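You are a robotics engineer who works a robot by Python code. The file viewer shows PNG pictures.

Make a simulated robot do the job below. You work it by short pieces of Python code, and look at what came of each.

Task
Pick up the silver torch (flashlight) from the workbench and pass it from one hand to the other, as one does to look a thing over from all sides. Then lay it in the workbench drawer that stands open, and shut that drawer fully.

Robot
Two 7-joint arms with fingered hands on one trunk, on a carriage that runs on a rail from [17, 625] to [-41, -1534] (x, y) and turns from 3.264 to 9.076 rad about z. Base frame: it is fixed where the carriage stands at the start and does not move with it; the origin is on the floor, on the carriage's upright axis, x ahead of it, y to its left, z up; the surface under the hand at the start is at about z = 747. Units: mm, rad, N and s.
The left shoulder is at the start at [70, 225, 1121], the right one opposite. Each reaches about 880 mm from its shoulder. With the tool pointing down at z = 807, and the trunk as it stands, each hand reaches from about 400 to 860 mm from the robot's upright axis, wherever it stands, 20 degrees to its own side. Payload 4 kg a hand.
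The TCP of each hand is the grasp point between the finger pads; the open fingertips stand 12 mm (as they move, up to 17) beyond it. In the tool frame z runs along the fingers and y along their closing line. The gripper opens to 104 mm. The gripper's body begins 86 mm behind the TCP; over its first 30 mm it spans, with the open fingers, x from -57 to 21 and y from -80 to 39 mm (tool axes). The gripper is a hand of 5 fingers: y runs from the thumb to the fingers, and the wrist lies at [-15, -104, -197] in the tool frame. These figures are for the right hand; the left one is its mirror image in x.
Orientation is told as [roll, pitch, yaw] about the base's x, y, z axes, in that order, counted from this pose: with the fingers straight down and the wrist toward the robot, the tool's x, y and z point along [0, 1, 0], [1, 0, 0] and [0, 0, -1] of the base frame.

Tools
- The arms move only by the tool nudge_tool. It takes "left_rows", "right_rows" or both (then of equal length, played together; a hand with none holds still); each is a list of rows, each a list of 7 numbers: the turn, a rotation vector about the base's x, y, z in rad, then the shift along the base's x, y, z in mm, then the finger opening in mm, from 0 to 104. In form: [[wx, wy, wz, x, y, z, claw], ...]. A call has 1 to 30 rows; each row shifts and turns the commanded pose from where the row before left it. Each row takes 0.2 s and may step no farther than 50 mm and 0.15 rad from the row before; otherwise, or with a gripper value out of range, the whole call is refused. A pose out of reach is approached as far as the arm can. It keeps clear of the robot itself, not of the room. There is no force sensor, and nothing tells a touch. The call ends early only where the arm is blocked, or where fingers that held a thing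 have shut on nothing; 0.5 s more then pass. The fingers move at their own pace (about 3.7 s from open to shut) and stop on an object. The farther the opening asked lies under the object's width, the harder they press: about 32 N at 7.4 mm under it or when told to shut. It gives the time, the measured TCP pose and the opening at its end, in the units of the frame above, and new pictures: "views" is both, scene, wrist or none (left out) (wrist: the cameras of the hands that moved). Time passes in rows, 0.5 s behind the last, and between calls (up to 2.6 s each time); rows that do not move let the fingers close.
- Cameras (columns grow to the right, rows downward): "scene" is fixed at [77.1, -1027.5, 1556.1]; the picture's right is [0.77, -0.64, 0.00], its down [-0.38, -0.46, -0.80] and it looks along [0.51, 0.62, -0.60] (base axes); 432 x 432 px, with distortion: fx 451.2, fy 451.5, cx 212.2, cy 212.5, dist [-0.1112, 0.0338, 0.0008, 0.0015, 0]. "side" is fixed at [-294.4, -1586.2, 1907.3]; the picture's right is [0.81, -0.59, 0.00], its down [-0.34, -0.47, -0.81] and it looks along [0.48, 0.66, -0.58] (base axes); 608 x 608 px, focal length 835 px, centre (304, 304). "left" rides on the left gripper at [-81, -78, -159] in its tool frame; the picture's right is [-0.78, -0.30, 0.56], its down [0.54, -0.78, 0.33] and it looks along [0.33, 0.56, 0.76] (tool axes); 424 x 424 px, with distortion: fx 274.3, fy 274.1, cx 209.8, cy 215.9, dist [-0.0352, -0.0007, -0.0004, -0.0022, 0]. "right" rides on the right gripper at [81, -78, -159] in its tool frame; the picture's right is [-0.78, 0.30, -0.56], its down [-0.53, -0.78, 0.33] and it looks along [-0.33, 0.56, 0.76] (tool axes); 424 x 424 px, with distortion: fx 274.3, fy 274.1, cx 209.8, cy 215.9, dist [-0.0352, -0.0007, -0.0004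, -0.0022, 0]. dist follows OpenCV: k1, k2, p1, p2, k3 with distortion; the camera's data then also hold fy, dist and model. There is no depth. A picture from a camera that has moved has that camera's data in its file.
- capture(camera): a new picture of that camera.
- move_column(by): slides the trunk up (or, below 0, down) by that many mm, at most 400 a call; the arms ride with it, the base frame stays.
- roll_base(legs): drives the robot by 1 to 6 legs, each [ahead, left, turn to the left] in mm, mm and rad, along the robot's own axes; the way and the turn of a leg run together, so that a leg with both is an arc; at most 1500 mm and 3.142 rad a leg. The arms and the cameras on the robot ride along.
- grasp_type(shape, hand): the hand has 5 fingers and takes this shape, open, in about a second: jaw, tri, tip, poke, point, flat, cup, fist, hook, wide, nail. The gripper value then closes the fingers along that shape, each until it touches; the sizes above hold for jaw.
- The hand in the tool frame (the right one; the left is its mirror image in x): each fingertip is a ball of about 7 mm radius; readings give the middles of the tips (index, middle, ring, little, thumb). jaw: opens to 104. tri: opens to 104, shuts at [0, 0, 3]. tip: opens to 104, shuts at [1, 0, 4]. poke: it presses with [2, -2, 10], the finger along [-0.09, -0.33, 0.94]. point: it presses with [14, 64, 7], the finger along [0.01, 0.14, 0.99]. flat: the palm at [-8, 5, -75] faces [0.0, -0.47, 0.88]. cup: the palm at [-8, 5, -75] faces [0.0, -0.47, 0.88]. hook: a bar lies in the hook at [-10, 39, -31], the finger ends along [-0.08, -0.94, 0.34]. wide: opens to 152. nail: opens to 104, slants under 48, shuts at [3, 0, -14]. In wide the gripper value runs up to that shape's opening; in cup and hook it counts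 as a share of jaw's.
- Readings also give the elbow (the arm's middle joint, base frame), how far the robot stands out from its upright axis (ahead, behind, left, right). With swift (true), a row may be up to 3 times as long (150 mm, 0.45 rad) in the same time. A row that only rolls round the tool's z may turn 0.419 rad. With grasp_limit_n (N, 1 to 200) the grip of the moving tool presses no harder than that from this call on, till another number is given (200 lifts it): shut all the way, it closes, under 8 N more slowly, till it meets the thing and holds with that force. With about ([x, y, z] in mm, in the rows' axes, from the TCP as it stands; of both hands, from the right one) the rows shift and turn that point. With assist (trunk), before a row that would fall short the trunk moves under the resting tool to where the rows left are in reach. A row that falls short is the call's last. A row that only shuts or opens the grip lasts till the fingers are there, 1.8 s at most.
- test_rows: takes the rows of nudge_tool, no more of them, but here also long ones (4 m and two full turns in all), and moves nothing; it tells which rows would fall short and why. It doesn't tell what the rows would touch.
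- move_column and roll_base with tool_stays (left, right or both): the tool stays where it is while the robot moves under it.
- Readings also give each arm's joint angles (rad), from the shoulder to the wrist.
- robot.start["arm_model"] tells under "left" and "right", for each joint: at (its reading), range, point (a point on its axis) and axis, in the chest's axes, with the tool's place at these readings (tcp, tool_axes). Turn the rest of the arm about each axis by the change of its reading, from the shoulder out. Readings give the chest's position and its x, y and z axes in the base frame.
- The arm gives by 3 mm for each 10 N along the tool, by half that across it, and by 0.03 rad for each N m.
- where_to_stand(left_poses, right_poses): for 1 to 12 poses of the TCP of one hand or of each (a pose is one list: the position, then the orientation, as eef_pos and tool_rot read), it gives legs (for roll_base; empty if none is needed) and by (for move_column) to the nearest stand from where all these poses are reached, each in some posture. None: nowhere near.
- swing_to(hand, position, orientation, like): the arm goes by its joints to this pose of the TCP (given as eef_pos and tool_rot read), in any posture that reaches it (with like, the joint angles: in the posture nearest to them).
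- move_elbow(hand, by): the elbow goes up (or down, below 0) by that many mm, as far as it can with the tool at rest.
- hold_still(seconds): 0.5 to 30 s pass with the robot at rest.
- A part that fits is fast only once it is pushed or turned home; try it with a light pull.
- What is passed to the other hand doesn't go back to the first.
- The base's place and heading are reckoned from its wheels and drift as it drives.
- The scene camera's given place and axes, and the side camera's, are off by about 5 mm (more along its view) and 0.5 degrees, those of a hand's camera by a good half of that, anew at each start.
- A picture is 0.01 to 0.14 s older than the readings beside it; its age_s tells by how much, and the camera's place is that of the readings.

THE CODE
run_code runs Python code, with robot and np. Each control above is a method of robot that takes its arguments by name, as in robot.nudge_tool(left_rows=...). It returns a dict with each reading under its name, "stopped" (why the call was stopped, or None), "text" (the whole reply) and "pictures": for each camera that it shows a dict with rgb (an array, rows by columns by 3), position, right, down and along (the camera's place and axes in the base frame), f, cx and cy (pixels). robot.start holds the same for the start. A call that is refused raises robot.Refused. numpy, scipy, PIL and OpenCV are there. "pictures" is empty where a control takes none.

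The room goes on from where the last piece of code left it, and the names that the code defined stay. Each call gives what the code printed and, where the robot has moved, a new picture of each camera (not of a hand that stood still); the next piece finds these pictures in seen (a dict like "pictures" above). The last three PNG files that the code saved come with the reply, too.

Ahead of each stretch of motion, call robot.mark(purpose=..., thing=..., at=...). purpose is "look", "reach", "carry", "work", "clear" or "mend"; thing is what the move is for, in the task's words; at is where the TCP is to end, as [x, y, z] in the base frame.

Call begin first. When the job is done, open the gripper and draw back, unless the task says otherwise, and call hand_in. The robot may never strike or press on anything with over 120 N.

Request:
begin()

```text
The code runs in /workdir/runs/start0.
time_s: 0.0
left_eef_pos: [620.2, -78.5, 1186.1]
left_tool_rot: [0.0, -0.001, 0.0]
left_grip_width: 103.8
left_shape: jaw
left_fingertips: [[-5.1, 58.3, 3.0], [11.7, 59.5, 3.9], [27.9, 60.0, 0.4], [43.4, 56.8, -18.7], [0.0, -58.9, 1.8]]
left_joint angles: [1.703, -0.173, -0.789, 1.04, 0.635, -1.915, 0.822]
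left_elbow: [396.7, 153.2, 1178.2]
right_eef_pos: [301.9, -463.7, 1189.1]
right_tool_rot: [0.0, 0.0, 0.001]
right_grip_width: 103.6
right_shape: jaw
right_fingertips: [[5.8, 58.2, 3.1], [-10.6, 58.9, 3.7], [-28.4, 58.2, 0.4], [-42.7, 57.1, -19.2], [0.2, -60.3, 1.7]]
right_joint angles: [-0.536, 1.47, 1.653, 2.007, 1.744, -2.011, 0.372]
right_elbow: [60.0, -568.1, 1108.4]
trunk travel left (down, up): [-616.0, 324.0]
robot x, y, heading: [-2.1, -1.6, -0.003]
stands out: [696.0, 228.0, 849.0, 1757.0]
chest position: [1.1, -0.5, 1121.3]
chest axes: [[1.0, 0.0, 0.0], [0.0, 1.0, 0.0], [0.0, 0.0, 1.0]]
at 0 s; pictures: scene, right, left, side
```

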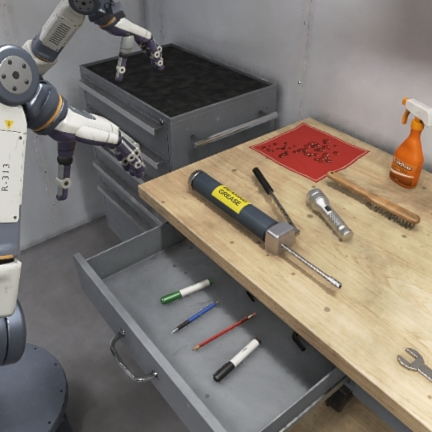

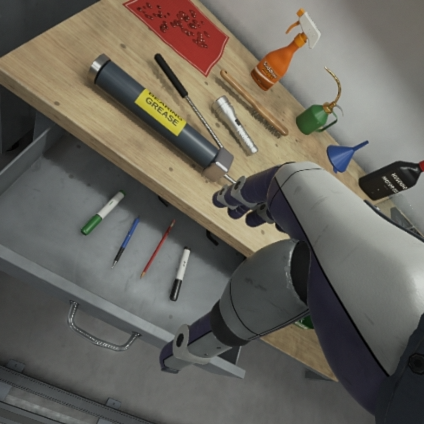

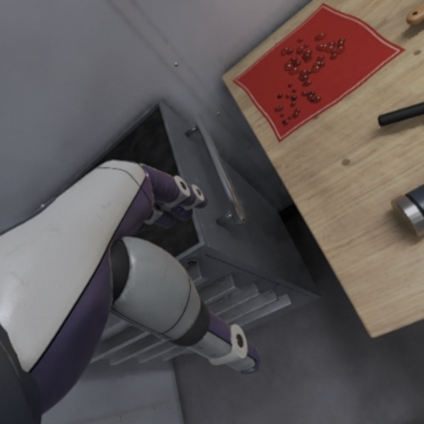

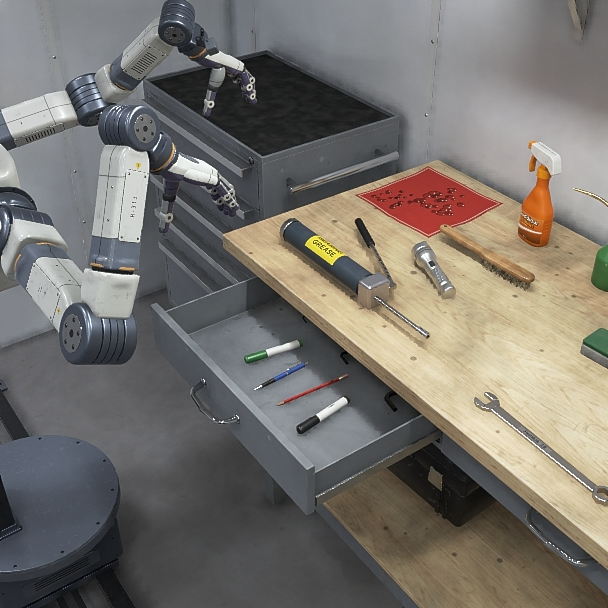

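```python
import json, cv2
from PIL import Image
S=robot.start
print(S.keys())
for k,v in S.items():
    if k not in('pictures','text'): print(k,v)
for c,p in S['pictures'].items():
    print(c,{k:(v if k!='rgb' else v.shape) for k,v in p.items()})
print([m for m in dir(robot) if not m.startswith('_')])
```

```text
dict_keys(['stopped', 'text', 'time_s', 'left_eef_pos', 'left_tool_rot', 'left_grip_width', 'left_shape', 'left_fingertips', 'left_joint angles', 'left_elbow', 'right_eef_pos', 'right_tool_rot', 'right_grip_width', 'right_shape', 'right_fingertips', 'right_joint angles', 'right_elbow', 'trunk travel left (down, up)', 'robot x, y, heading', 'stands out', 'chest position', 'chest axes', 'pictures', 'arm_model'])
stopped None
time_s 0.0
left_eef_pos [620.2, -78.5, 1186.1]
left_tool_rot [0.0, -0.001, 0.0]
left_grip_width 103.8
left_shape jaw
left_fingertips [[-5.1, 58.3, 3.0], [11.7, 59.5, 3.9], [27.9, 60.0, 0.4], [43.4, 56.8, -18.7], [0.0, -58.9, 1.8]]
left_joint angles [1.703, -0.173, -0.789, 1.04, 0.635, -1.915, 0.822]
left_elbow [396.7, 153.2, 1178.2]
right_eef_pos [301.9, -463.7, 1189.1]
right_tool_rot [0.0, 0.0, 0.001]
right_grip_width 103.6
right_shape jaw
right_fingertips [[5.8, 58.2, 3.1], [-10.6, 58.9, 3.7], [-28.4, 58.2, 0.4], [-42.7, 57.1, -19.2], [0.2, -60.3, 1.7]]
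right_joint angles [-0.536, 1.47, 1.653, 2.007, 1.744, -2.011, 0.372]
right_elbow [60.0, -568.1, 1108.4]
trunk travel left (down, up) [-616.0, 324.0]
robot x, y, heading [-2.1, -1.6, -0.003]
stands out [696.0, 228.0, 849.0, 1757.0]
chest position [1.1, -0.5, 1121.3]
chest axes [[1.0, 0.0, 0.0], [0.0, 1.0, 0.0], [0.0, 0.0, 1.0]]
arm_model {'left': {'at': [1.70396, -0.17226, -0.78802, 1.04057, 0.63478, -1.9155, 0.82222], 'range': [[-1.15192, 2.96706], [-0.40143, 2.56563], [-2.56563, 2.56563], [0.03491, 2.51327], [-2.86234, 2.86234], [-2.00713, 2.00713], [-3.00197, 3.00197]], 'point': [[70.0, 155.0, 0.0], [70.0, 225.0, 0.0], [169.6, 207.5, 13.4], [397.7, 152.7, 58.1], [448.4, 86.2, 120.6], [515.6, -63.8, 263.2], [548.7, -63.7, 219.2]], 'axis': [[0.0, -1.0, 0.0], [-0.1328, 0.0, 0.9911], [-0.9765, 0.1715, -0.1309], [-0.0257, -0.6947, -0.7188], [-0.3091, 0.6893, -0.6552], [-0.5845, -0.6812, -0.4409], [-0.6017, -0.0007, 0.7987]], 'slides': [False, False, False, False, False, False, False], 'tcp': [620.0, -78.6, 65.9], 'tool_axes': [[-0.0011, 1.0, 0.0001], [1.0, 0.0011, -0.0002], [-0.0002, 0.0001, -1.0]]}, 'right': {'at': [-0.53599, 1.46939, 1.65248, 2.00765, 1.74428, -2.0101, 0.37245], 'range': [[-1.15192, 2.96706], [-0.40143, 2.56563], [-2.56563, 2.56563], [0.03491, 2.51327], [-2.86234, 2.86234], [-2.00713, 2.00713], [-3.00197, 3.00197]], 'point': [[70.0, -155.0, 0.0], [70.0, -225.0, 0.0], [64.7, -326.5, -8.9], [61.1, -565.3, -11.7], [106.6, -550.4, 81.0], [197.4, -478.7, 265.3], [230.5, -478.7, 221.4]], 'axis': [[0.0, -1.0, 0.0], [-0.8597, 0.0, 0.5107], [-0.0517, -0.9949, -0.0871], [-0.8983, 0.0083, 0.4393], [0.4172, 0.3295, 0.847], [0.2907, -0.9314, 0.2191], [0.6019, 0.0, -0.7986]], 'slides': [False, False, False, False, False, False, False], 'tcp': [301.8, -463.7, 68.1], 'tool_axes':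 [[-0.0001, 1.0, -0.0001], [1.0, 0.0001, 0.0001], [0.0001, -0.0001, -1.0]]}}
scene {'position': array([   77.1, -1027.5,  1556.1]), 'right': array([ 0.7716, -0.6361,  0.    ]), 'down': array([-0.3793, -0.46  , -0.8028]), 'along': array([ 0.5107,  0.6195, -0.5962]), 'f': 451.2, 'cx': 212.2, 'cy': 212.5, 'fy': 451.5, 'dist': array([-0.1112,  0.0338,  0.0008,  0.0015,  0.    ]), 'model': 'radial', 'age_s': 0.04, 'rgb': (432, 432, 3)}
right {'position': array([ 224. , -382.4, 1348.2]), 'right': array([ 0.296 , -0.7753,  0.5579]), 'down': array([-0.7767, -0.5353, -0.3319]), 'along': array([ 0.5561, -0.335 , -0.7607]), 'f': 274.3, 'cx': 209.8, 'cy': 215.9, 'fy': 274.1, 'dist': array([-0.0352, -0.0007, -0.0004, -0.0022,  0.    ]), 'model': 'radial', 'age_s': 0.049, 'rgb': (424, 424, 3)}
left {'position': array([ 542.6, -159.5, 1347. ]), 'right': array([-0.2958, -0.7758, -0.5574]), 'down': array([-0.7771,  0.5348, -0.3319]), 'along': array([ 0.5555,  0.3349, -0.761 ]), 'f': 274.3, 'cx': 209.8, 'cy': 215.9, 'fy': 274.1, 'dist': array([-0.0352, -0.0007, -0.0004, -0.0022,  0.    ]), 'model': 'radial', 'age_s': 0.042, 'rgb': (424, 424, 3)}
side {'position': array([ -294.4, -1586.2,  1907.3]), 'right': array([ 0.8055, -0.5926,  0.    ]), 'down': array([-0.3441, -0.4677, -0.8142]), 'along': array([ 0.4825,  0.6558, -0.5806]), 'f': 835.2, 'cx': 304.0, 'cy': 304.0, 'age_s': 0.048, 'rgb': (608, 608, 3)}
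['Refused', 'start']
at 0 s; pictures: none, as the robot has not moved
```

```python
from scipy.spatial.transform import Rotation as Rot
np.set_printoptions(precision=3,suppress=True,linewidth=160)
def K(p): return np.array([[p['f'],0,p['cx']],[0,p.get('fy',p['f']),p['cy']],[0,0,1.]])
def D(p): return np.array(p.get('dist',np.zeros(5)),float)
def Rc(p): return np.array([p['right'],p['down'],p['along']],float)
def ray(p,u,v):
    x=cv2.undistortPoints(np.array([[[u,v]]],float),K(p),D(p))[0,0]
    d=Rc(p).T@np.array([x[0],x[1],1.]); return np.array(p['position'],float),d/np.linalg.norm(d)
def onz(p,u,v,z):
    o,d=ray(p,u,v); return o+d*(z-o[2])/d[2]
def proj(p,P):
    P=np.atleast_2d(np.array(P,float)); c=(P-p['position'])@Rc(p).T
    return cv2.projectPoints(c,np.zeros(3),np.zeros(3),K(p),D(p))[0][:,0]
def tri(*obs):
    A=np.zeros((3,3));b=np.zeros(3);rs=[]
    for p,u,v in obs:
        o,d=ray(p,u,v);M=np.eye(3)-np.outer(d,d);A+=M;b+=M@o;rs.append((o,M))
    P=np.linalg.solve(A,b); return P,[round(float(np.linalg.norm(M@(P-o))),1) for o,M in rs]
def crop(p,x0,y0,x1,y1,s,name=None,pts=None,grid=10,lines=None):
    rgb=p['rgb'] if isinstance(p,dict) else p
    im=cv2.resize(np.ascontiguousarray(rgb[y0:y1,x0:x1]).astype(np.uint8),None,fx=s,fy=s,interpolation=cv2.INTER_CUBIC)
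    f=lambda u,v:(int(round((u-x0+.5)*s-.5)),int(round((v-y0+.5)*s-.5)))
    if grid:
        for u in range((x0//grid+1)*grid,x1,grid):
            a=f(u,y0)[0]; cv2.line(im,(a,0),(a,8),(255,255,0),1); cv2.putText(im,str(u),(a-12,20),0,0.38,(255,255,0),1)
        for v in range((y0//grid+1)*grid,y1,grid):
            a=f(x0,v)[1]; cv2.line(im,(0,a),(8,a),(255,255,0),1); cv2.putText(im,str(v),(10,a+4),0,0.38,(255,255,0),1)
        for u in range((x0//grid+1)*grid,x1,grid):
            for v in range((y0//grid+1)*grid,y1,grid):
                cv2.circle(im,f(u,v),1,(0,255,255),-1)
    if pts is not None:
        for u,v in pts: cv2.circle(im,f(u,v),2,(255,0,255),-1)
    if lines is not None:
        for L in lines:
            cv2.polylines(im,[np.array([f(u,v) for u,v in L],np.int32)],False,(255,0,0),1)
    if name: Image.fromarray(im).save(name)
    return im
P0=S['pictures']
# averaging pictures to cut grain
def avg(cam,n=6):
    ps=[robot.capture(camera=cam)['pictures'][cam] for _ in range(n)]
    p=dict(ps[-1]); p['rgb']=np.mean([q['rgb'] for q in ps],0).astype(np.uint8); return p
A0={c:avg(c) for c in ['scene','side','right','left']}
crop(A0['scene'],290,170,370,250,11,'a.png')
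crop(A0['side'],395,225,475,310,11,'b.png')
crop(A0['right'],195,85,275,165,11,'c.png')
```

```text
at 0 s; pictures: a.png, b.png, c.png
```

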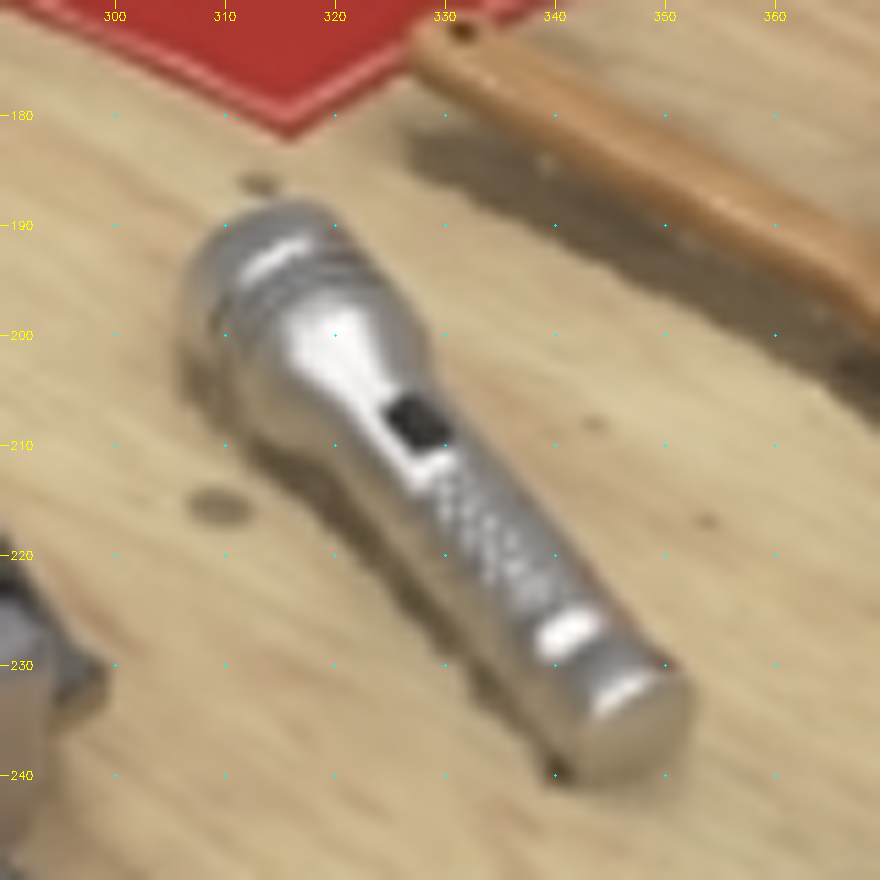

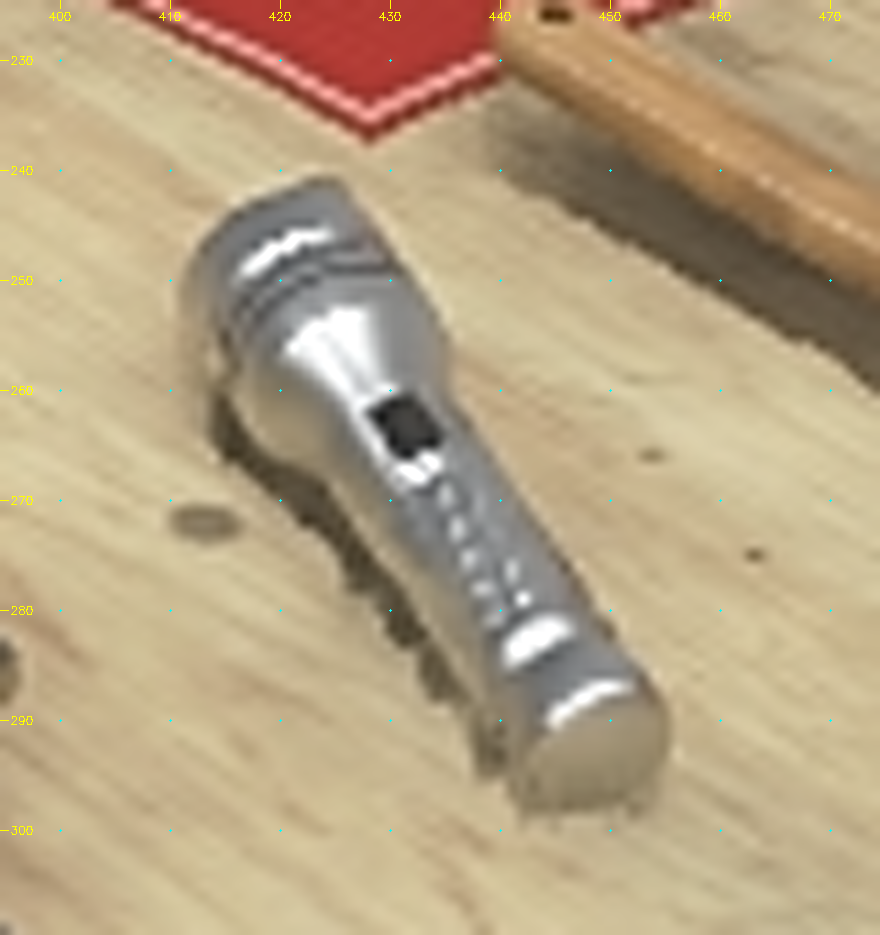

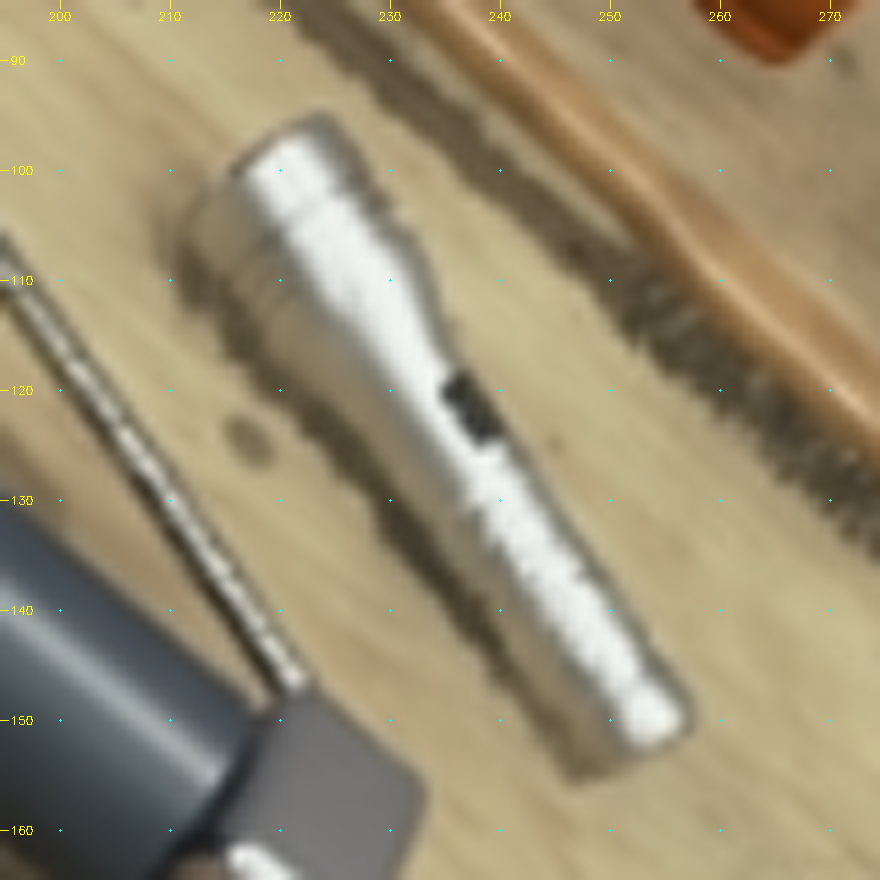

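```python
sc,sd,rc,lc=A0['scene'],A0['side'],A0['right'],A0['left']
print('knot',tri((sc,309.5,215.6),(sd,413.2,272),(rc,217.2,124.7)))
print('switch',tri((sc,327.5,207.7),(sd,431.3,263.2),(rc,237.3,121.7)))
print('spot',tri((sc,343.6,208),(sd,453.8,265.8),(rc,245,124.8)))
print('tail',tri((sc,346.7,235.7),(sd,448.5,292.4),(rc,252,153.3)))
crop(sc,60,160,370,432,3,'a.png',grid=20)
crop(sd,130,210,470,530,3,'b.png',grid=20)
crop(rc,0,0,424,424,2,'c.png',grid=20)
```

```text
knot (array([ 800.049, -507.117,  907.613]), [6.5, 5.1, 2.8])
switch (array([ 817.112, -541.621,  942.003]), [6.5, 5.1, 2.9])
spot (array([ 850.983, -568.383,  934.713]), [5.7, 3.5, 9.0])
tail (array([ 789.508, -622.465,  921.381]), [6.5, 4.3, 5.8])
at 0 s; pictures: a.png, b.png, c.png
```

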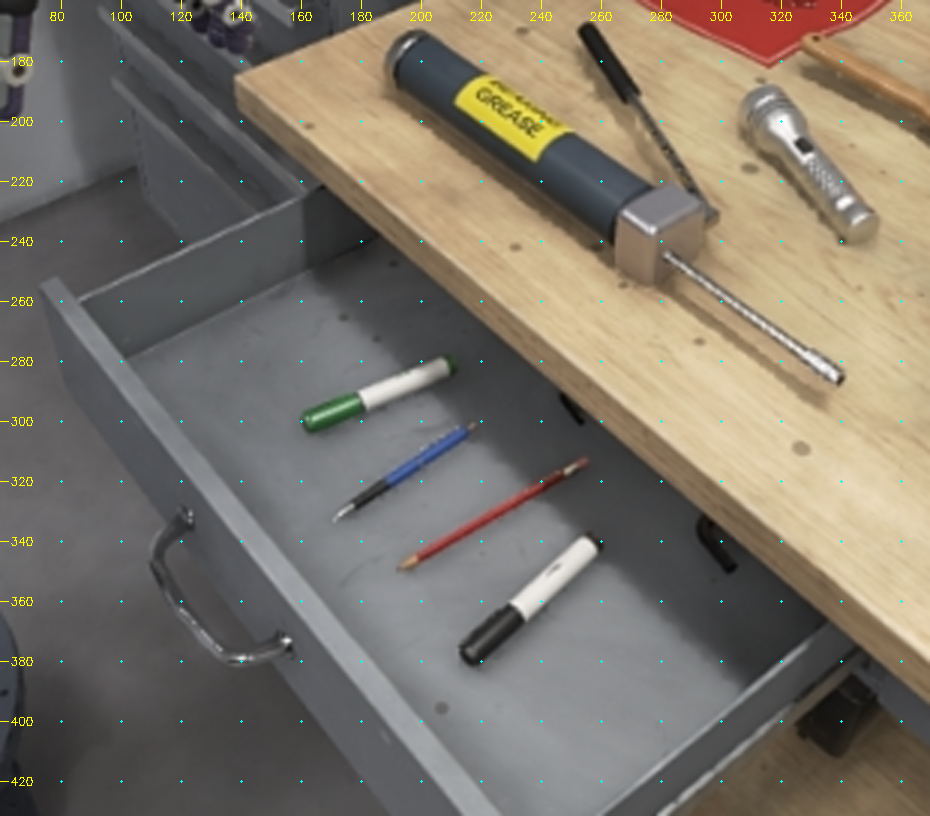

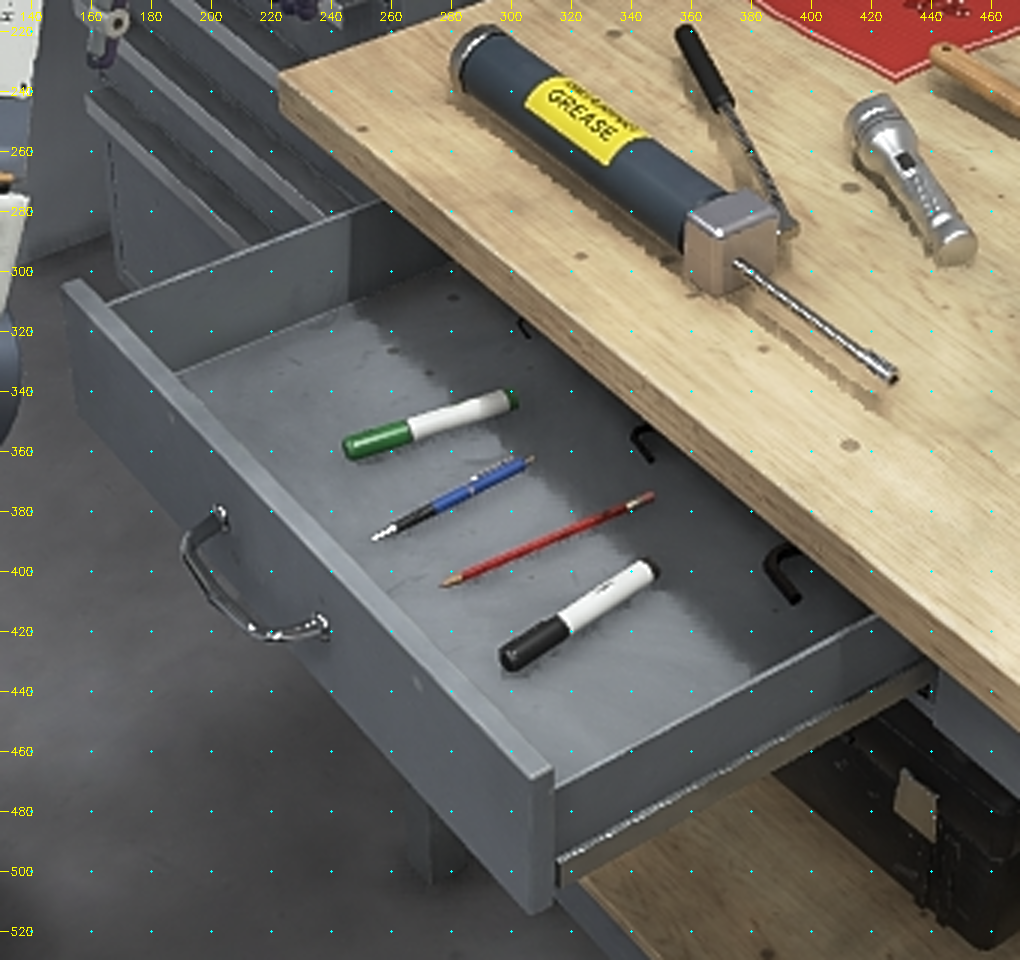

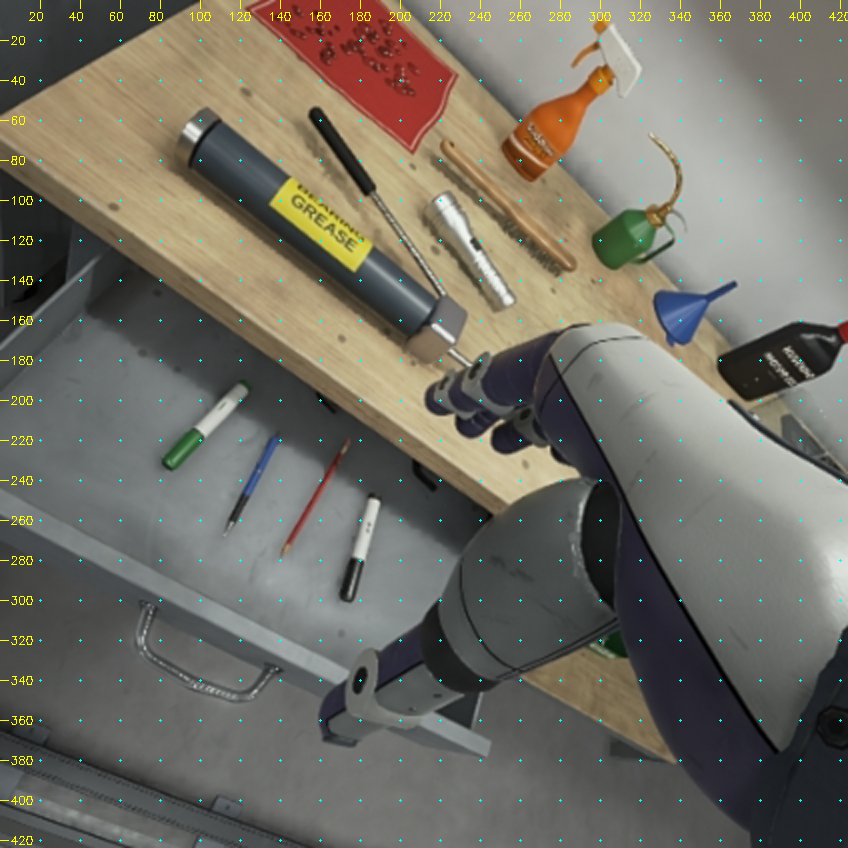

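```python
crop(lc,200,0,424,350,3,'a.png',grid=20)
crop(sc,130,105,432,230,4,'b.png',grid=10)
crop(sd,215,150,520,275,4,'c.png',grid=10)
```

```text
at 0 s; pictures: a.png, b.png, c.png
```

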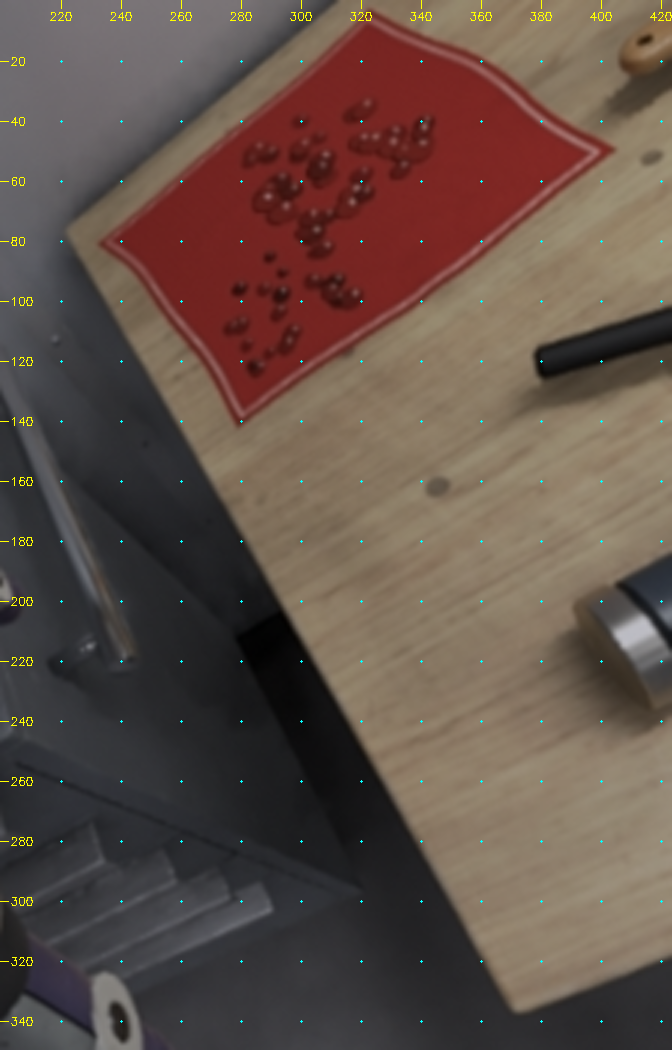

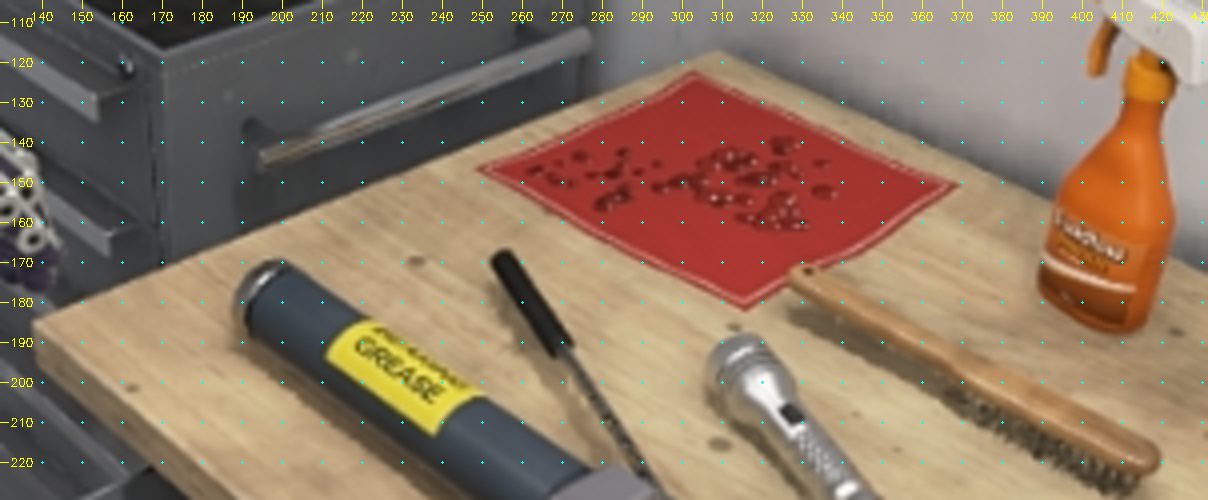

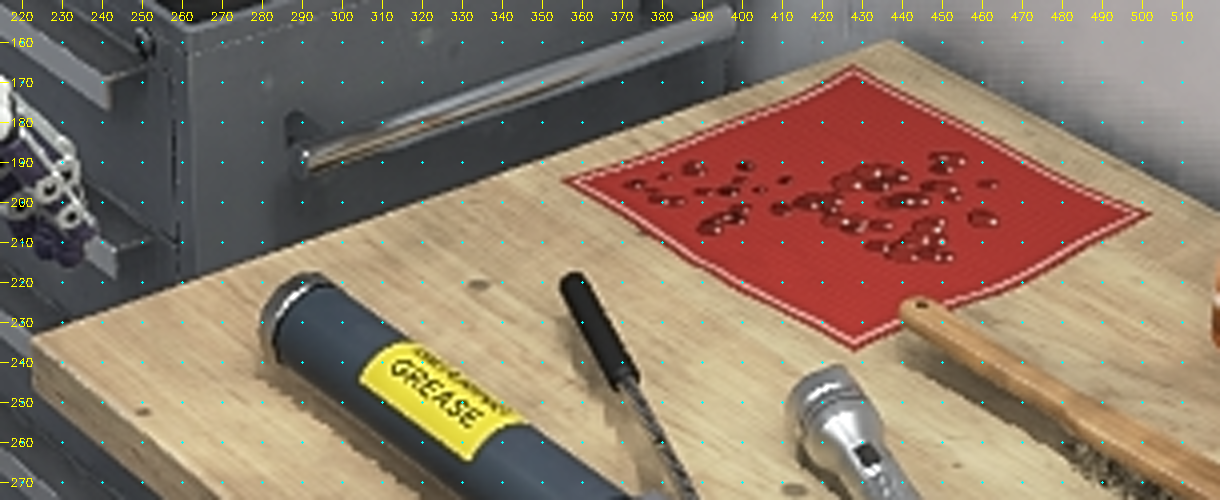

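```python
from scipy.optimize import least_squares
def dark(p,u,v,r=3.5):
    g=p['rgb'].astype(float).mean(2)
    for _ in range(3):
        yy,xx=np.mgrid[int(v)-7:int(v)+8,int(u)-7:int(u)+8]
        yy=np.clip(yy,0,g.shape[0]-1);xx=np.clip(xx,0,g.shape[1]-1)
        d=np.hypot(xx-u,yy-v);G=g[yy,xx]
        bg=np.median(G[(d>r)&(d<r+2)]);w=np.clip(bg-G-0.25*(bg-G[d<r].min()),0,None)*(d<=r)
        u,v=(w*xx).sum()/w.sum(),(w*yy).sum()/w.sum()
    return (u,v)
cams={'sc':sc,'sd':sd,'rc':rc,'lc':lc}
# name: (on_top, refine, obs)
F={
'k1':(1,1,{'sc':(309.5,215.6),'sd':(413.2,272),'rc':(217.2,124.7)}),
'k2':(1,1,{'sc':(233.5,169.7),'sd':(334.2,220.6),'rc':(123.5,46),'lc':(345.5,161.8)}),
'k3':(1,1,{'sc':(162.4,201.3),'sd':(250.3,252.4),'rc':(56.5,103.2)}),
'k4':(1,1,{'sc':(231.3,241.7),'sd':(323.3,294.8),'rc':(171,169)}),
'k5':(1,1,{'sc':(326.7,309),'sd':(413,357.7),'rc':(262,232)}),
'k6':(1,0,{'sc':(313,186.3),'lc':(417,52)}),
'c1':(1,0,{'sc':(137.8,184.8),'sd':(222.3,234.3),'lc':(371.7,337.5)}),
'c2':(1,0,{'sc':(309,117.2),'sd':(437.3,159.3),'lc':(221.3,76.7)}),
'r1':(0,0,{'sc':(315.8,182.5),'sd':(428.1,237.5),'rc':(206,76.5),'lc':(405.3,49.5)}),
'r2':(0,0,{'sc':(247.8,146.6),'sd':(354.6,194.6),'lc':(279,142)}),
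'r3':(0,0,{'sc':(369.8,150.6),'sd':(503,202.8),'rc':(229.3,37),'lc':(323,2)}),
'r4':(0,0,{'sc':(302.8,121.8),'sd':(427.8,165.5),'lc':(232.3,80.7)}),
'bh':(0,0,{'sc':(331.6,172.3),'sd':(445,225.7),'rc':(223,72),'lc':(414.7,13)}),
'd1':(2,1,{'sc':(174,265),'sd':(280.7,308.7),'rc':(79,147)}),
'd2':(2,1,{'sc':(206.7,395.6),'rc':(171,316.5)}),
'd3':(2,1,{'sd':(260.7,326.5),'rc':(71.5,176)}),
'pen':(0,0,{'sc':(170.5,333.2),'sd':(253.3,389.3),'rc':(112.3,267.5)}),
'pcl':(0,0,{'sc':(191.5,350),'sd':(276,405),'rc':(140.8,279)}),
'pcl2':(0,0,{'sc':(255.5,313),'sd':(347.6,374.5),'rc':(174.2,219.7)}),
'h1':(0,0,{'sc':(121.5,332),'sd':(203,382),'rc':(74.5,302)}),
'h2':(0,0,{'sc':(154.5,374.5),'sd':(237,418.3),'rc':(138.3,334.5)}),
}
OBS={n:{c:(dark(cams[c],*uv) if f[1] else uv) for c,uv in f[2].items()} for n,f in F.items()}
def adj(p,x):
    q=dict(p);R=Rot.from_rotvec(x[:3]).as_matrix()
    for k in('right','down','along'): q[k]=R@np.array(p[k])
    q['position']=np.array(p['position'])+x[3:6]; return q
names=list(F);cn=list(cams)
X0=np.concatenate([np.zeros(24),[908,780]]+[tri(*[(cams[c],*uv) for c,uv in OBS[n].items()])[0] for n in names])
def res(X):
    cs={c:adj(cams[c],X[6*i:6*i+6]) for i,c in enumerate(cn)};r=[]
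    for i,c in enumerate(cn):
        s=1 if i<2 else .6
        r+=list(X[6*i:6*i+3]/(0.006*s))+list(X[6*i+3:6*i+6]/(4*s))
    for j,n in enumerate(names):
        P=X[26+3*j:29+3*j]
        for c,uv in OBS[n].items(): r+=list((proj(cs[c],P)[0]-uv)/(0.3 if F[n][1] else 0.6))
        if F[n][0]: r.append((P[2]-X[23+F[n][0]])/0.3)
    return np.array(r)
o=least_squares(res,X0,loss='soft_l1',x_scale='jac');X=o.x
print(o.cost,X[:24].reshape(4,6),X[24:26])
C={c:adj(cams[c],X[6*i:6*i+6]) for i,c in enumerate(cn)}
for j,n in enumerate(names):
    P=X[26+3*j:29+3*j];print(n,P,[np.round(np.linalg.norm(proj(C[c],P)[0]-uv),1) for c,uv in OBS[n].items()])
cov=np.linalg.inv(o.jac.T@o.jac);print(np.sqrt(np.diag(cov))[24:29])
```

```text
113.98431252995893 [[ 0.005  0.008 -0.001 -6.355 -2.929  5.649]
 [ 0.     0.004 -0.006  0.853  2.644 -1.495]
 [-0.001  0.001  0.001  0.495 -1.231  0.357]
 [ 0.001 -0.007  0.002  0.441  1.314 -1.132]] [904.058 751.405]
k1 [ 800.609 -507.591  904.08 ] [np.float64(0.0), np.float64(0.1), np.float64(0.1)]
k2 [ 801.618 -230.119  904.097] [np.float64(0.1), np.float64(0.2), np.float64(0.1), np.float64(0.2)]
k3 [ 561.606 -228.291  904.067] [np.float64(0.2), np.float64(0.1), np.float64(0.1)]
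k4 [ 591.129 -458.257  904.061] [np.float64(0.1), np.float64(0.1), np.float64(0.0)]
k5 [ 599.422 -723.821  904.023] [np.float64(0.2), np.float64(0.2), np.float64(0.0)]
k6 [ 906.579 -428.86   904.077] [np.float64(0.2), np.float64(0.1)]
c1 [ 554.618 -119.737  904.023] [np.float64(0.4), np.float64(0.5), np.float64(0.3)]
c2 [1231.434 -136.517  904.033] [np.float64(0.2), np.float64(0.1), np.float64(0.4)]
r1 [ 925.876 -421.687  905.252] [np.float64(0.1), np.float64(0.2), np.float64(0.8), np.float64(0.2)]
r2 [ 921.441 -160.602  906.887] [np.float64(0.1), np.float64(0.2), np.float64(0.2)]
r3 [1185.484 -415.02   907.363] [np.float64(0.2), np.float64(0.1), np.float64(0.3), np.float64(0.3)]
r4 [1180.06  -153.311  907.29 ] [np.float64(0.3), np.float64(0.0), np.float64(0.2)]
bh [ 944.258 -452.965  944.027] [np.float64(0.2), np.float64(0.2), np.float64(2.1), np.float64(0.1)]
d1 [ 610.611 -271.657  751.434] [np.float64(21.3), np.float64(0.4), np.float64(0.2)]
d2 [ 364.722 -644.636  751.414] [np.float64(0.3), np.float64(0.3)]
d3 [ 540.421 -299.731  751.369] [np.float64(0.2), np.float64(0.1)]
pen [ 398.443 -476.353  757.012] [np.float64(0.3), np.float64(0.9), np.float64(0.6)]
pcl [ 406.544 -542.99   757.725] [np.float64(0.1), np.float64(0.1), np.float64(0.0)]
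pcl2 [ 583.146 -555.031  755.949] [np.float64(0.1), np.float64(0.1), np.float64(0.1)]
h1 [ 301.211 -440.805  803.056] [np.float64(0.0), np.float64(0.2), np.float64(0.2)]
h2 [ 296.435 -572.476  806.152] [np.float64(0.2), np.float64(0.2), np.float64(0.2)]
[2.769 3.259 3.01  2.36  2.786]
at 0 s; pictures: none, as the robot has not moved
```

```python
del OBS['d1']['sc']; OBS['d3']['sc']=dark(sc,174,265); del OBS['bh']['rc']
o=least_squares(lambda X:np.append(res(X),(X[25]-747)/3),X,loss='soft_l1',x_scale='jac');X=o.x
print(o.cost,X[:24].reshape(4,6),X[24:26])
C={c:adj(cams[c],X[6*i:6*i+6]) for i,c in enumerate(cn)}
CX={c:X[6*i:6*i+6].copy() for i,c in enumerate(cn)}
PT={n:X[26+3*j:29+3*j] for j,n in enumerate(names)}
for n,P in PT.items(): print(n,P,[float(np.round(np.linalg.norm(proj(C[c],P)[0]-uv),1)) for c,uv in OBS[n].items()])
ZT,ZD=X[24:26]
crop(sd,140,260,270,350,8,'a.png',grid=10)
crop(sd,290,400,460,525,6,'b.png',grid=10)
crop(rc,0,100,260,400,4,'c.png',grid=10)
```

```text
15.425794091363626 [[ 0.003  0.009 -0.    -6.499 -3.531  7.219]
 [-0.     0.004 -0.006  0.324  1.353 -1.551]
 [-0.001  0.002  0.001  0.625 -0.944 -0.628]
 [ 0.001 -0.006  0.002  0.517  1.669 -1.4  ]] [901.984 749.036]
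k1 [ 800.996 -507.666  901.998] [0.0, 0.0, 0.1]
k2 [ 801.687 -229.978  902.036] [0.2, 0.2, 0.0, 0.3]
k3 [ 561.638 -227.914  901.985] [0.1, 0.1, 0.0]
k4 [ 591.273 -458.201  901.984] [0.1, 0.0, 0.0]
k5 [ 599.773 -724.219  901.961] [0.1, 0.1, 0.0]
k6 [ 906.773 -429.253  902.012] [0.3, 0.2]
c1 [ 554.084 -119.373  901.946] [0.4, 0.6, 0.4]
c2 [1231.659 -136.394  901.951] [0.3, 0.2, 0.4]
r1 [ 925.982 -421.941  903.365] [0.1, 0.2, 0.8, 0.2]
r2 [ 921.785 -160.311  904.605] [0.2, 0.1, 0.2]
r3 [1185.916 -415.179  905.245] [0.2, 0.0, 0.2, 0.3]
r4 [1180.587 -153.04   904.962] [0.1, 0.1, 0.1]
bh [ 944.463 -453.44   942.499] [0.1, 0.1, 0.1]
d1 [ 611.393 -271.198  749.073] [0.2, 0.1]
d2 [ 364.289 -645.148  749.026] [0.2, 0.3]
d3 [ 540.834 -299.212  749.027] [0.3, 0.1, 1.0]
pen [ 398.068 -476.401  754.72 ] [0.5, 0.8, 0.7]
pcl [ 406.332 -543.167  755.312] [0.2, 0.2, 0.1]
pcl2 [ 583.258 -555.234  753.504] [0.1, 0.2, 0.1]
h1 [ 300.813 -440.727  800.709] [0.2, 0.1, 0.2]
h2 [ 296.023 -572.685  803.916] [0.2, 0.2, 0.1]
at 0 s; pictures: a.png, b.png, c.png
```

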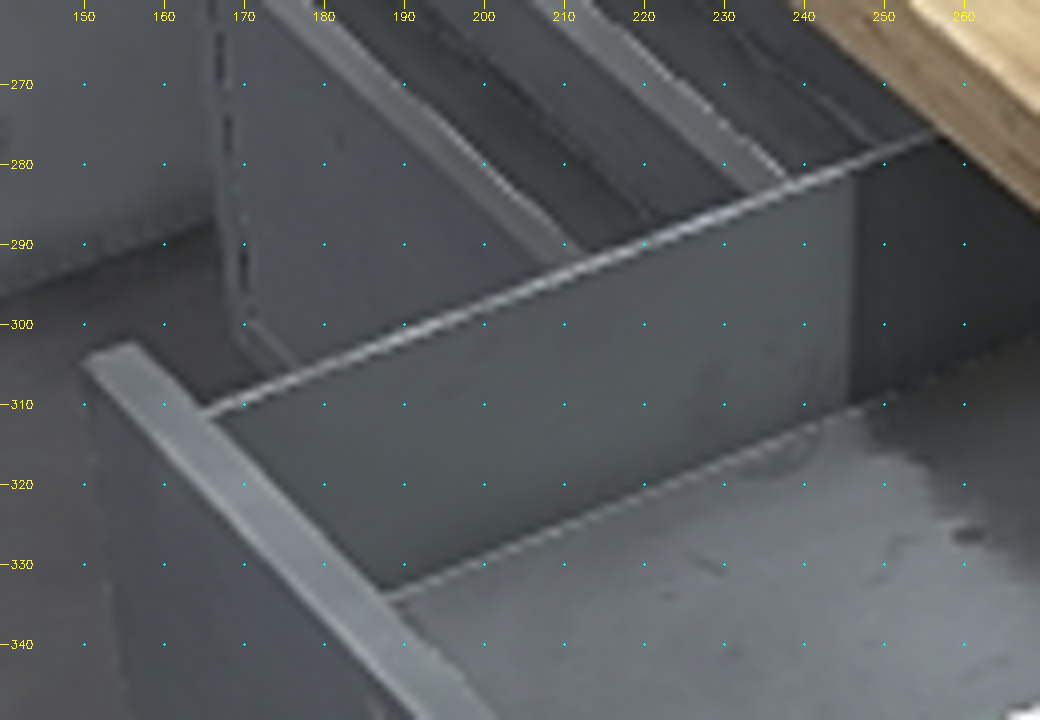

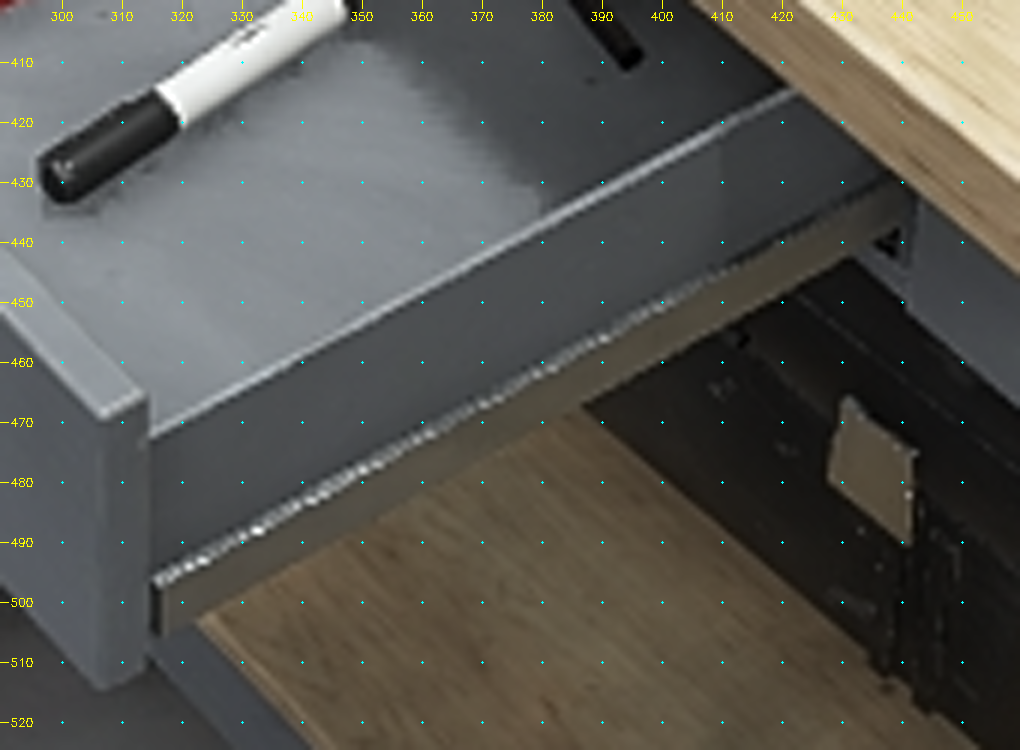

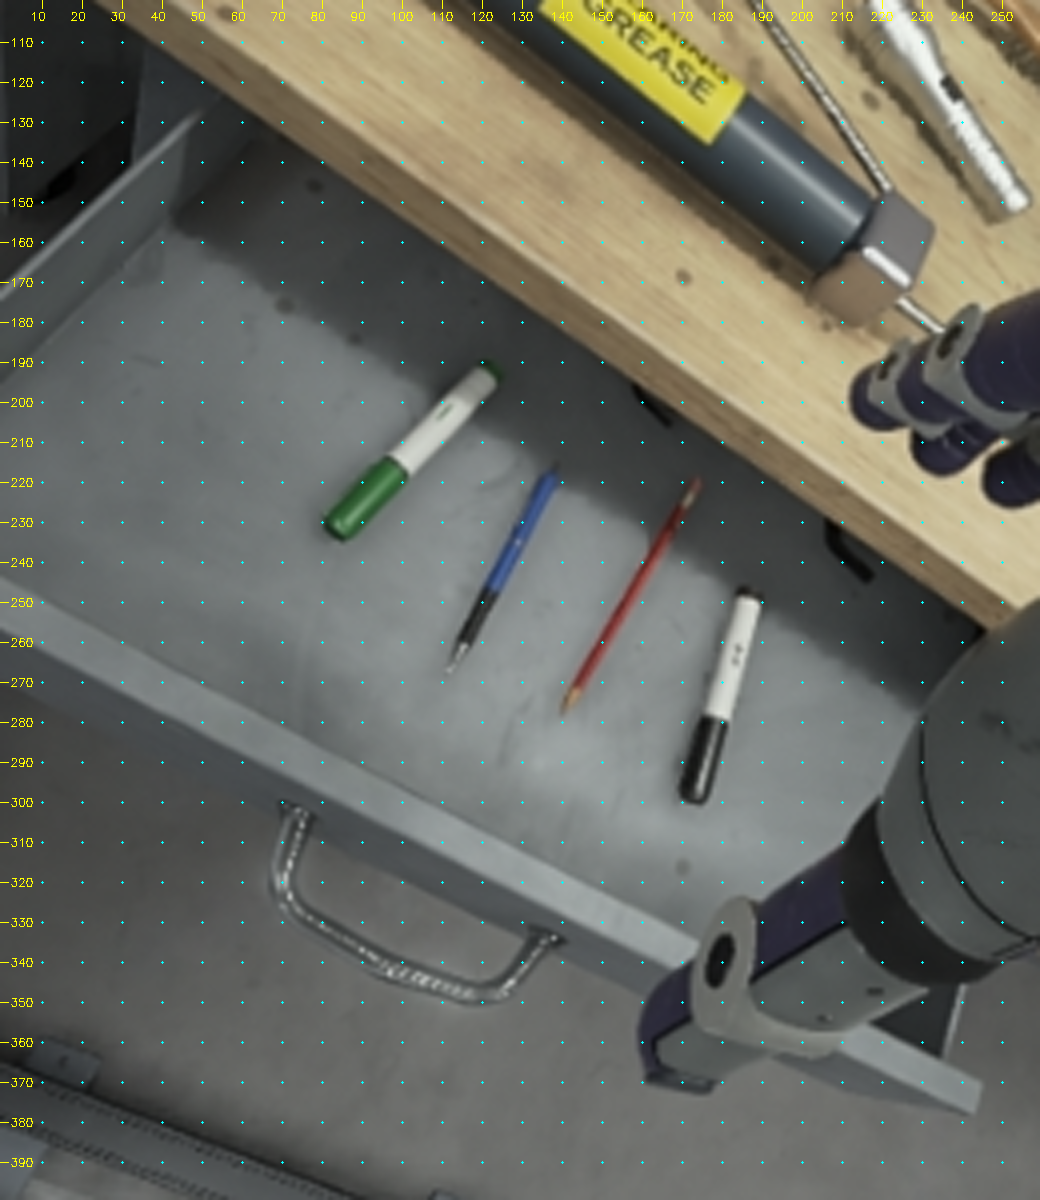

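```python
Sc,Sd,Rc_,Lc=C['sc'],C['sd'],C['rc'],C['lc']
print('front R outer top',tri((Sd,307,469.5),(Rc_,243.5,378)))
print('front R inner top',tri((Sd,314,465.5),(Rc_,244.7,370.5)))
print('front L outer top',tri((Sd,150,304.3),(Sc,73,255)))
zf=tri((Sd,307,469.5),(Rc_,243.5,378))[0][2]
print(onz(Sd,150,304.3,zf),onz(Sd,156,302.2,zf),onz(Sc,73,255,zf))
print('left wall floor',onz(Sd,188,334.3,ZD),onz(Sd,246,310.7,ZD),onz(Rc_,0,195,ZD),onz(Rc_,41,156,ZD))
for z in(820,830,840,850): print(z,'left wall top',onz(Sd,165,311,z),onz(Sd,256,276,z),onz(Rc_,0,173,z),onz(Rc_,47,130,z),'right',onz(Sd,315,472,z),onz(Sd,421,415,z))
print('green',tri((Sd,245,359),(Rc_,83,232.5)),tri((Sd,302,342),(Rc_,123.5,191)))
print('black',tri((Sd,298,430.5),(Rc_,172.5,300)),tri((Sd,348,398.5),(Rc_,186.5,246.5)))
print('handle',tri((Sd,192,395),(Rc_,70.5,323)),tri((Sd,217,421.5),(Rc_,122,348.5)))
def top(p,z,x0,x1,y0,y1,s=1.5,grid=50):
    # picture: up = +x, left = +y
    H=int((x1-x0)*s);W=int((y1-y0)*s)
    xs=x1-np.arange(H)/s;ys=y1-np.arange(W)/s
    P=np.stack([np.repeat(xs,W),np.tile(ys,H),np.full(H*W,z)],1)
    uv=proj(p,P).reshape(H,W,2).astype(np.float32)
    im=cv2.remap(p['rgb'],uv[...,0],uv[...,1],cv2.INTER_CUBIC)
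    for x in range(int(np.ceil(x0/grid))*grid,int(x1),grid):
        cv2.putText(im,str(x),(2,int((x1-x)*s)+4),0,.4,(255,255,0),1)
        for y in range(int(np.ceil(y0/grid))*grid,int(y1),grid): cv2.circle(im,(int((y1-y)*s),int((x1-x)*s)),1,(0,255,255),-1)
    for y in range(int(np.ceil(y0/grid))*grid,int(y1),grid): cv2.putText(im,str(y),(int((y1-y)*s)-18,12),0,.4,(255,255,0),1)
    return im
Image.fromarray(top(Rc_,ZD+5,280,720,-850,-150)).save('a.png')
Image.fromarray(np.vstack([top(Sd,ZT+17,520,1020,-800,-200,1.2),top(Rc_,ZT+17,520,1020,-800,-200,1.2)])).save('b.png')
crop(sd,420,380,608,608,5,'c.png',grid=10)
```

```text
front R outer top (array([ 293.985, -798.368,  858.168]), [0.0, 0.0])
front R inner top (array([ 308.557, -797.89 ,  857.75 ]), [0.6, 0.6])
front L outer top (array([ 306.72 , -222.436,  864.361]), [1.0, 1.0])
[ 310.219 -212.834  858.168] [ 324.312 -213.685  858.168] [ 309.037 -216.679  858.168]
left wall floor [ 386.403 -225.562  749.036] [ 541.493 -228.658  749.036] [ 421.001 -225.436  749.036] [ 537.713 -230.048  749.036]
820 left wall top [ 346.622 -205.381  820.   ] [ 585.087 -210.672  820.   ] [ 431.055 -220.476  820.   ] [ 556.05  -223.685  820.   ] right [ 323.041 -782.756  820.   ] [ 569.659 -787.972  820.   ]
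830 left wall top [ 340.721 -218.086  830.   ] [ 576.989 -223.328  830.   ] [ 427.143 -223.563  830.   ] [ 549.768 -226.711  830.   ] right [ 317.357 -790.143  830.   ] [ 561.704 -795.311  830.   ]
840 left wall top [ 334.82  -230.791  840.   ] [ 568.892 -235.985  840.   ] [ 423.23 -226.65  840.  ] [ 543.486 -229.737  840.   ] right [ 311.673 -797.53   840.   ] [ 553.749 -802.651  840.   ]
850 left wall top [ 328.919 -243.496  850.   ] [ 560.795 -248.641  850.   ] [ 419.317 -229.737  850.   ] [ 537.204 -232.763  850.   ] right [ 305.989 -804.918  850.   ] [ 545.794 -809.99   850.   ]
green (array([ 433.679, -388.107,  760.039]), [0.5, 0.5]) (array([ 570.642, -410.914,  756.813]), [0.4, 0.4])
black (array([ 397.296, -631.156,  758.255]), [0.0, 0.0]) (array([ 535.854, -614.588,  754.244]), [0.4, 0.4])
handle (array([ 268.131, -453.459,  792.931]), [1.0, 1.0]) (array([ 263.164, -555.264,  801.255]), [0.5, 0.5])
at 0 s; pictures: a.png, b.png, c.png
```

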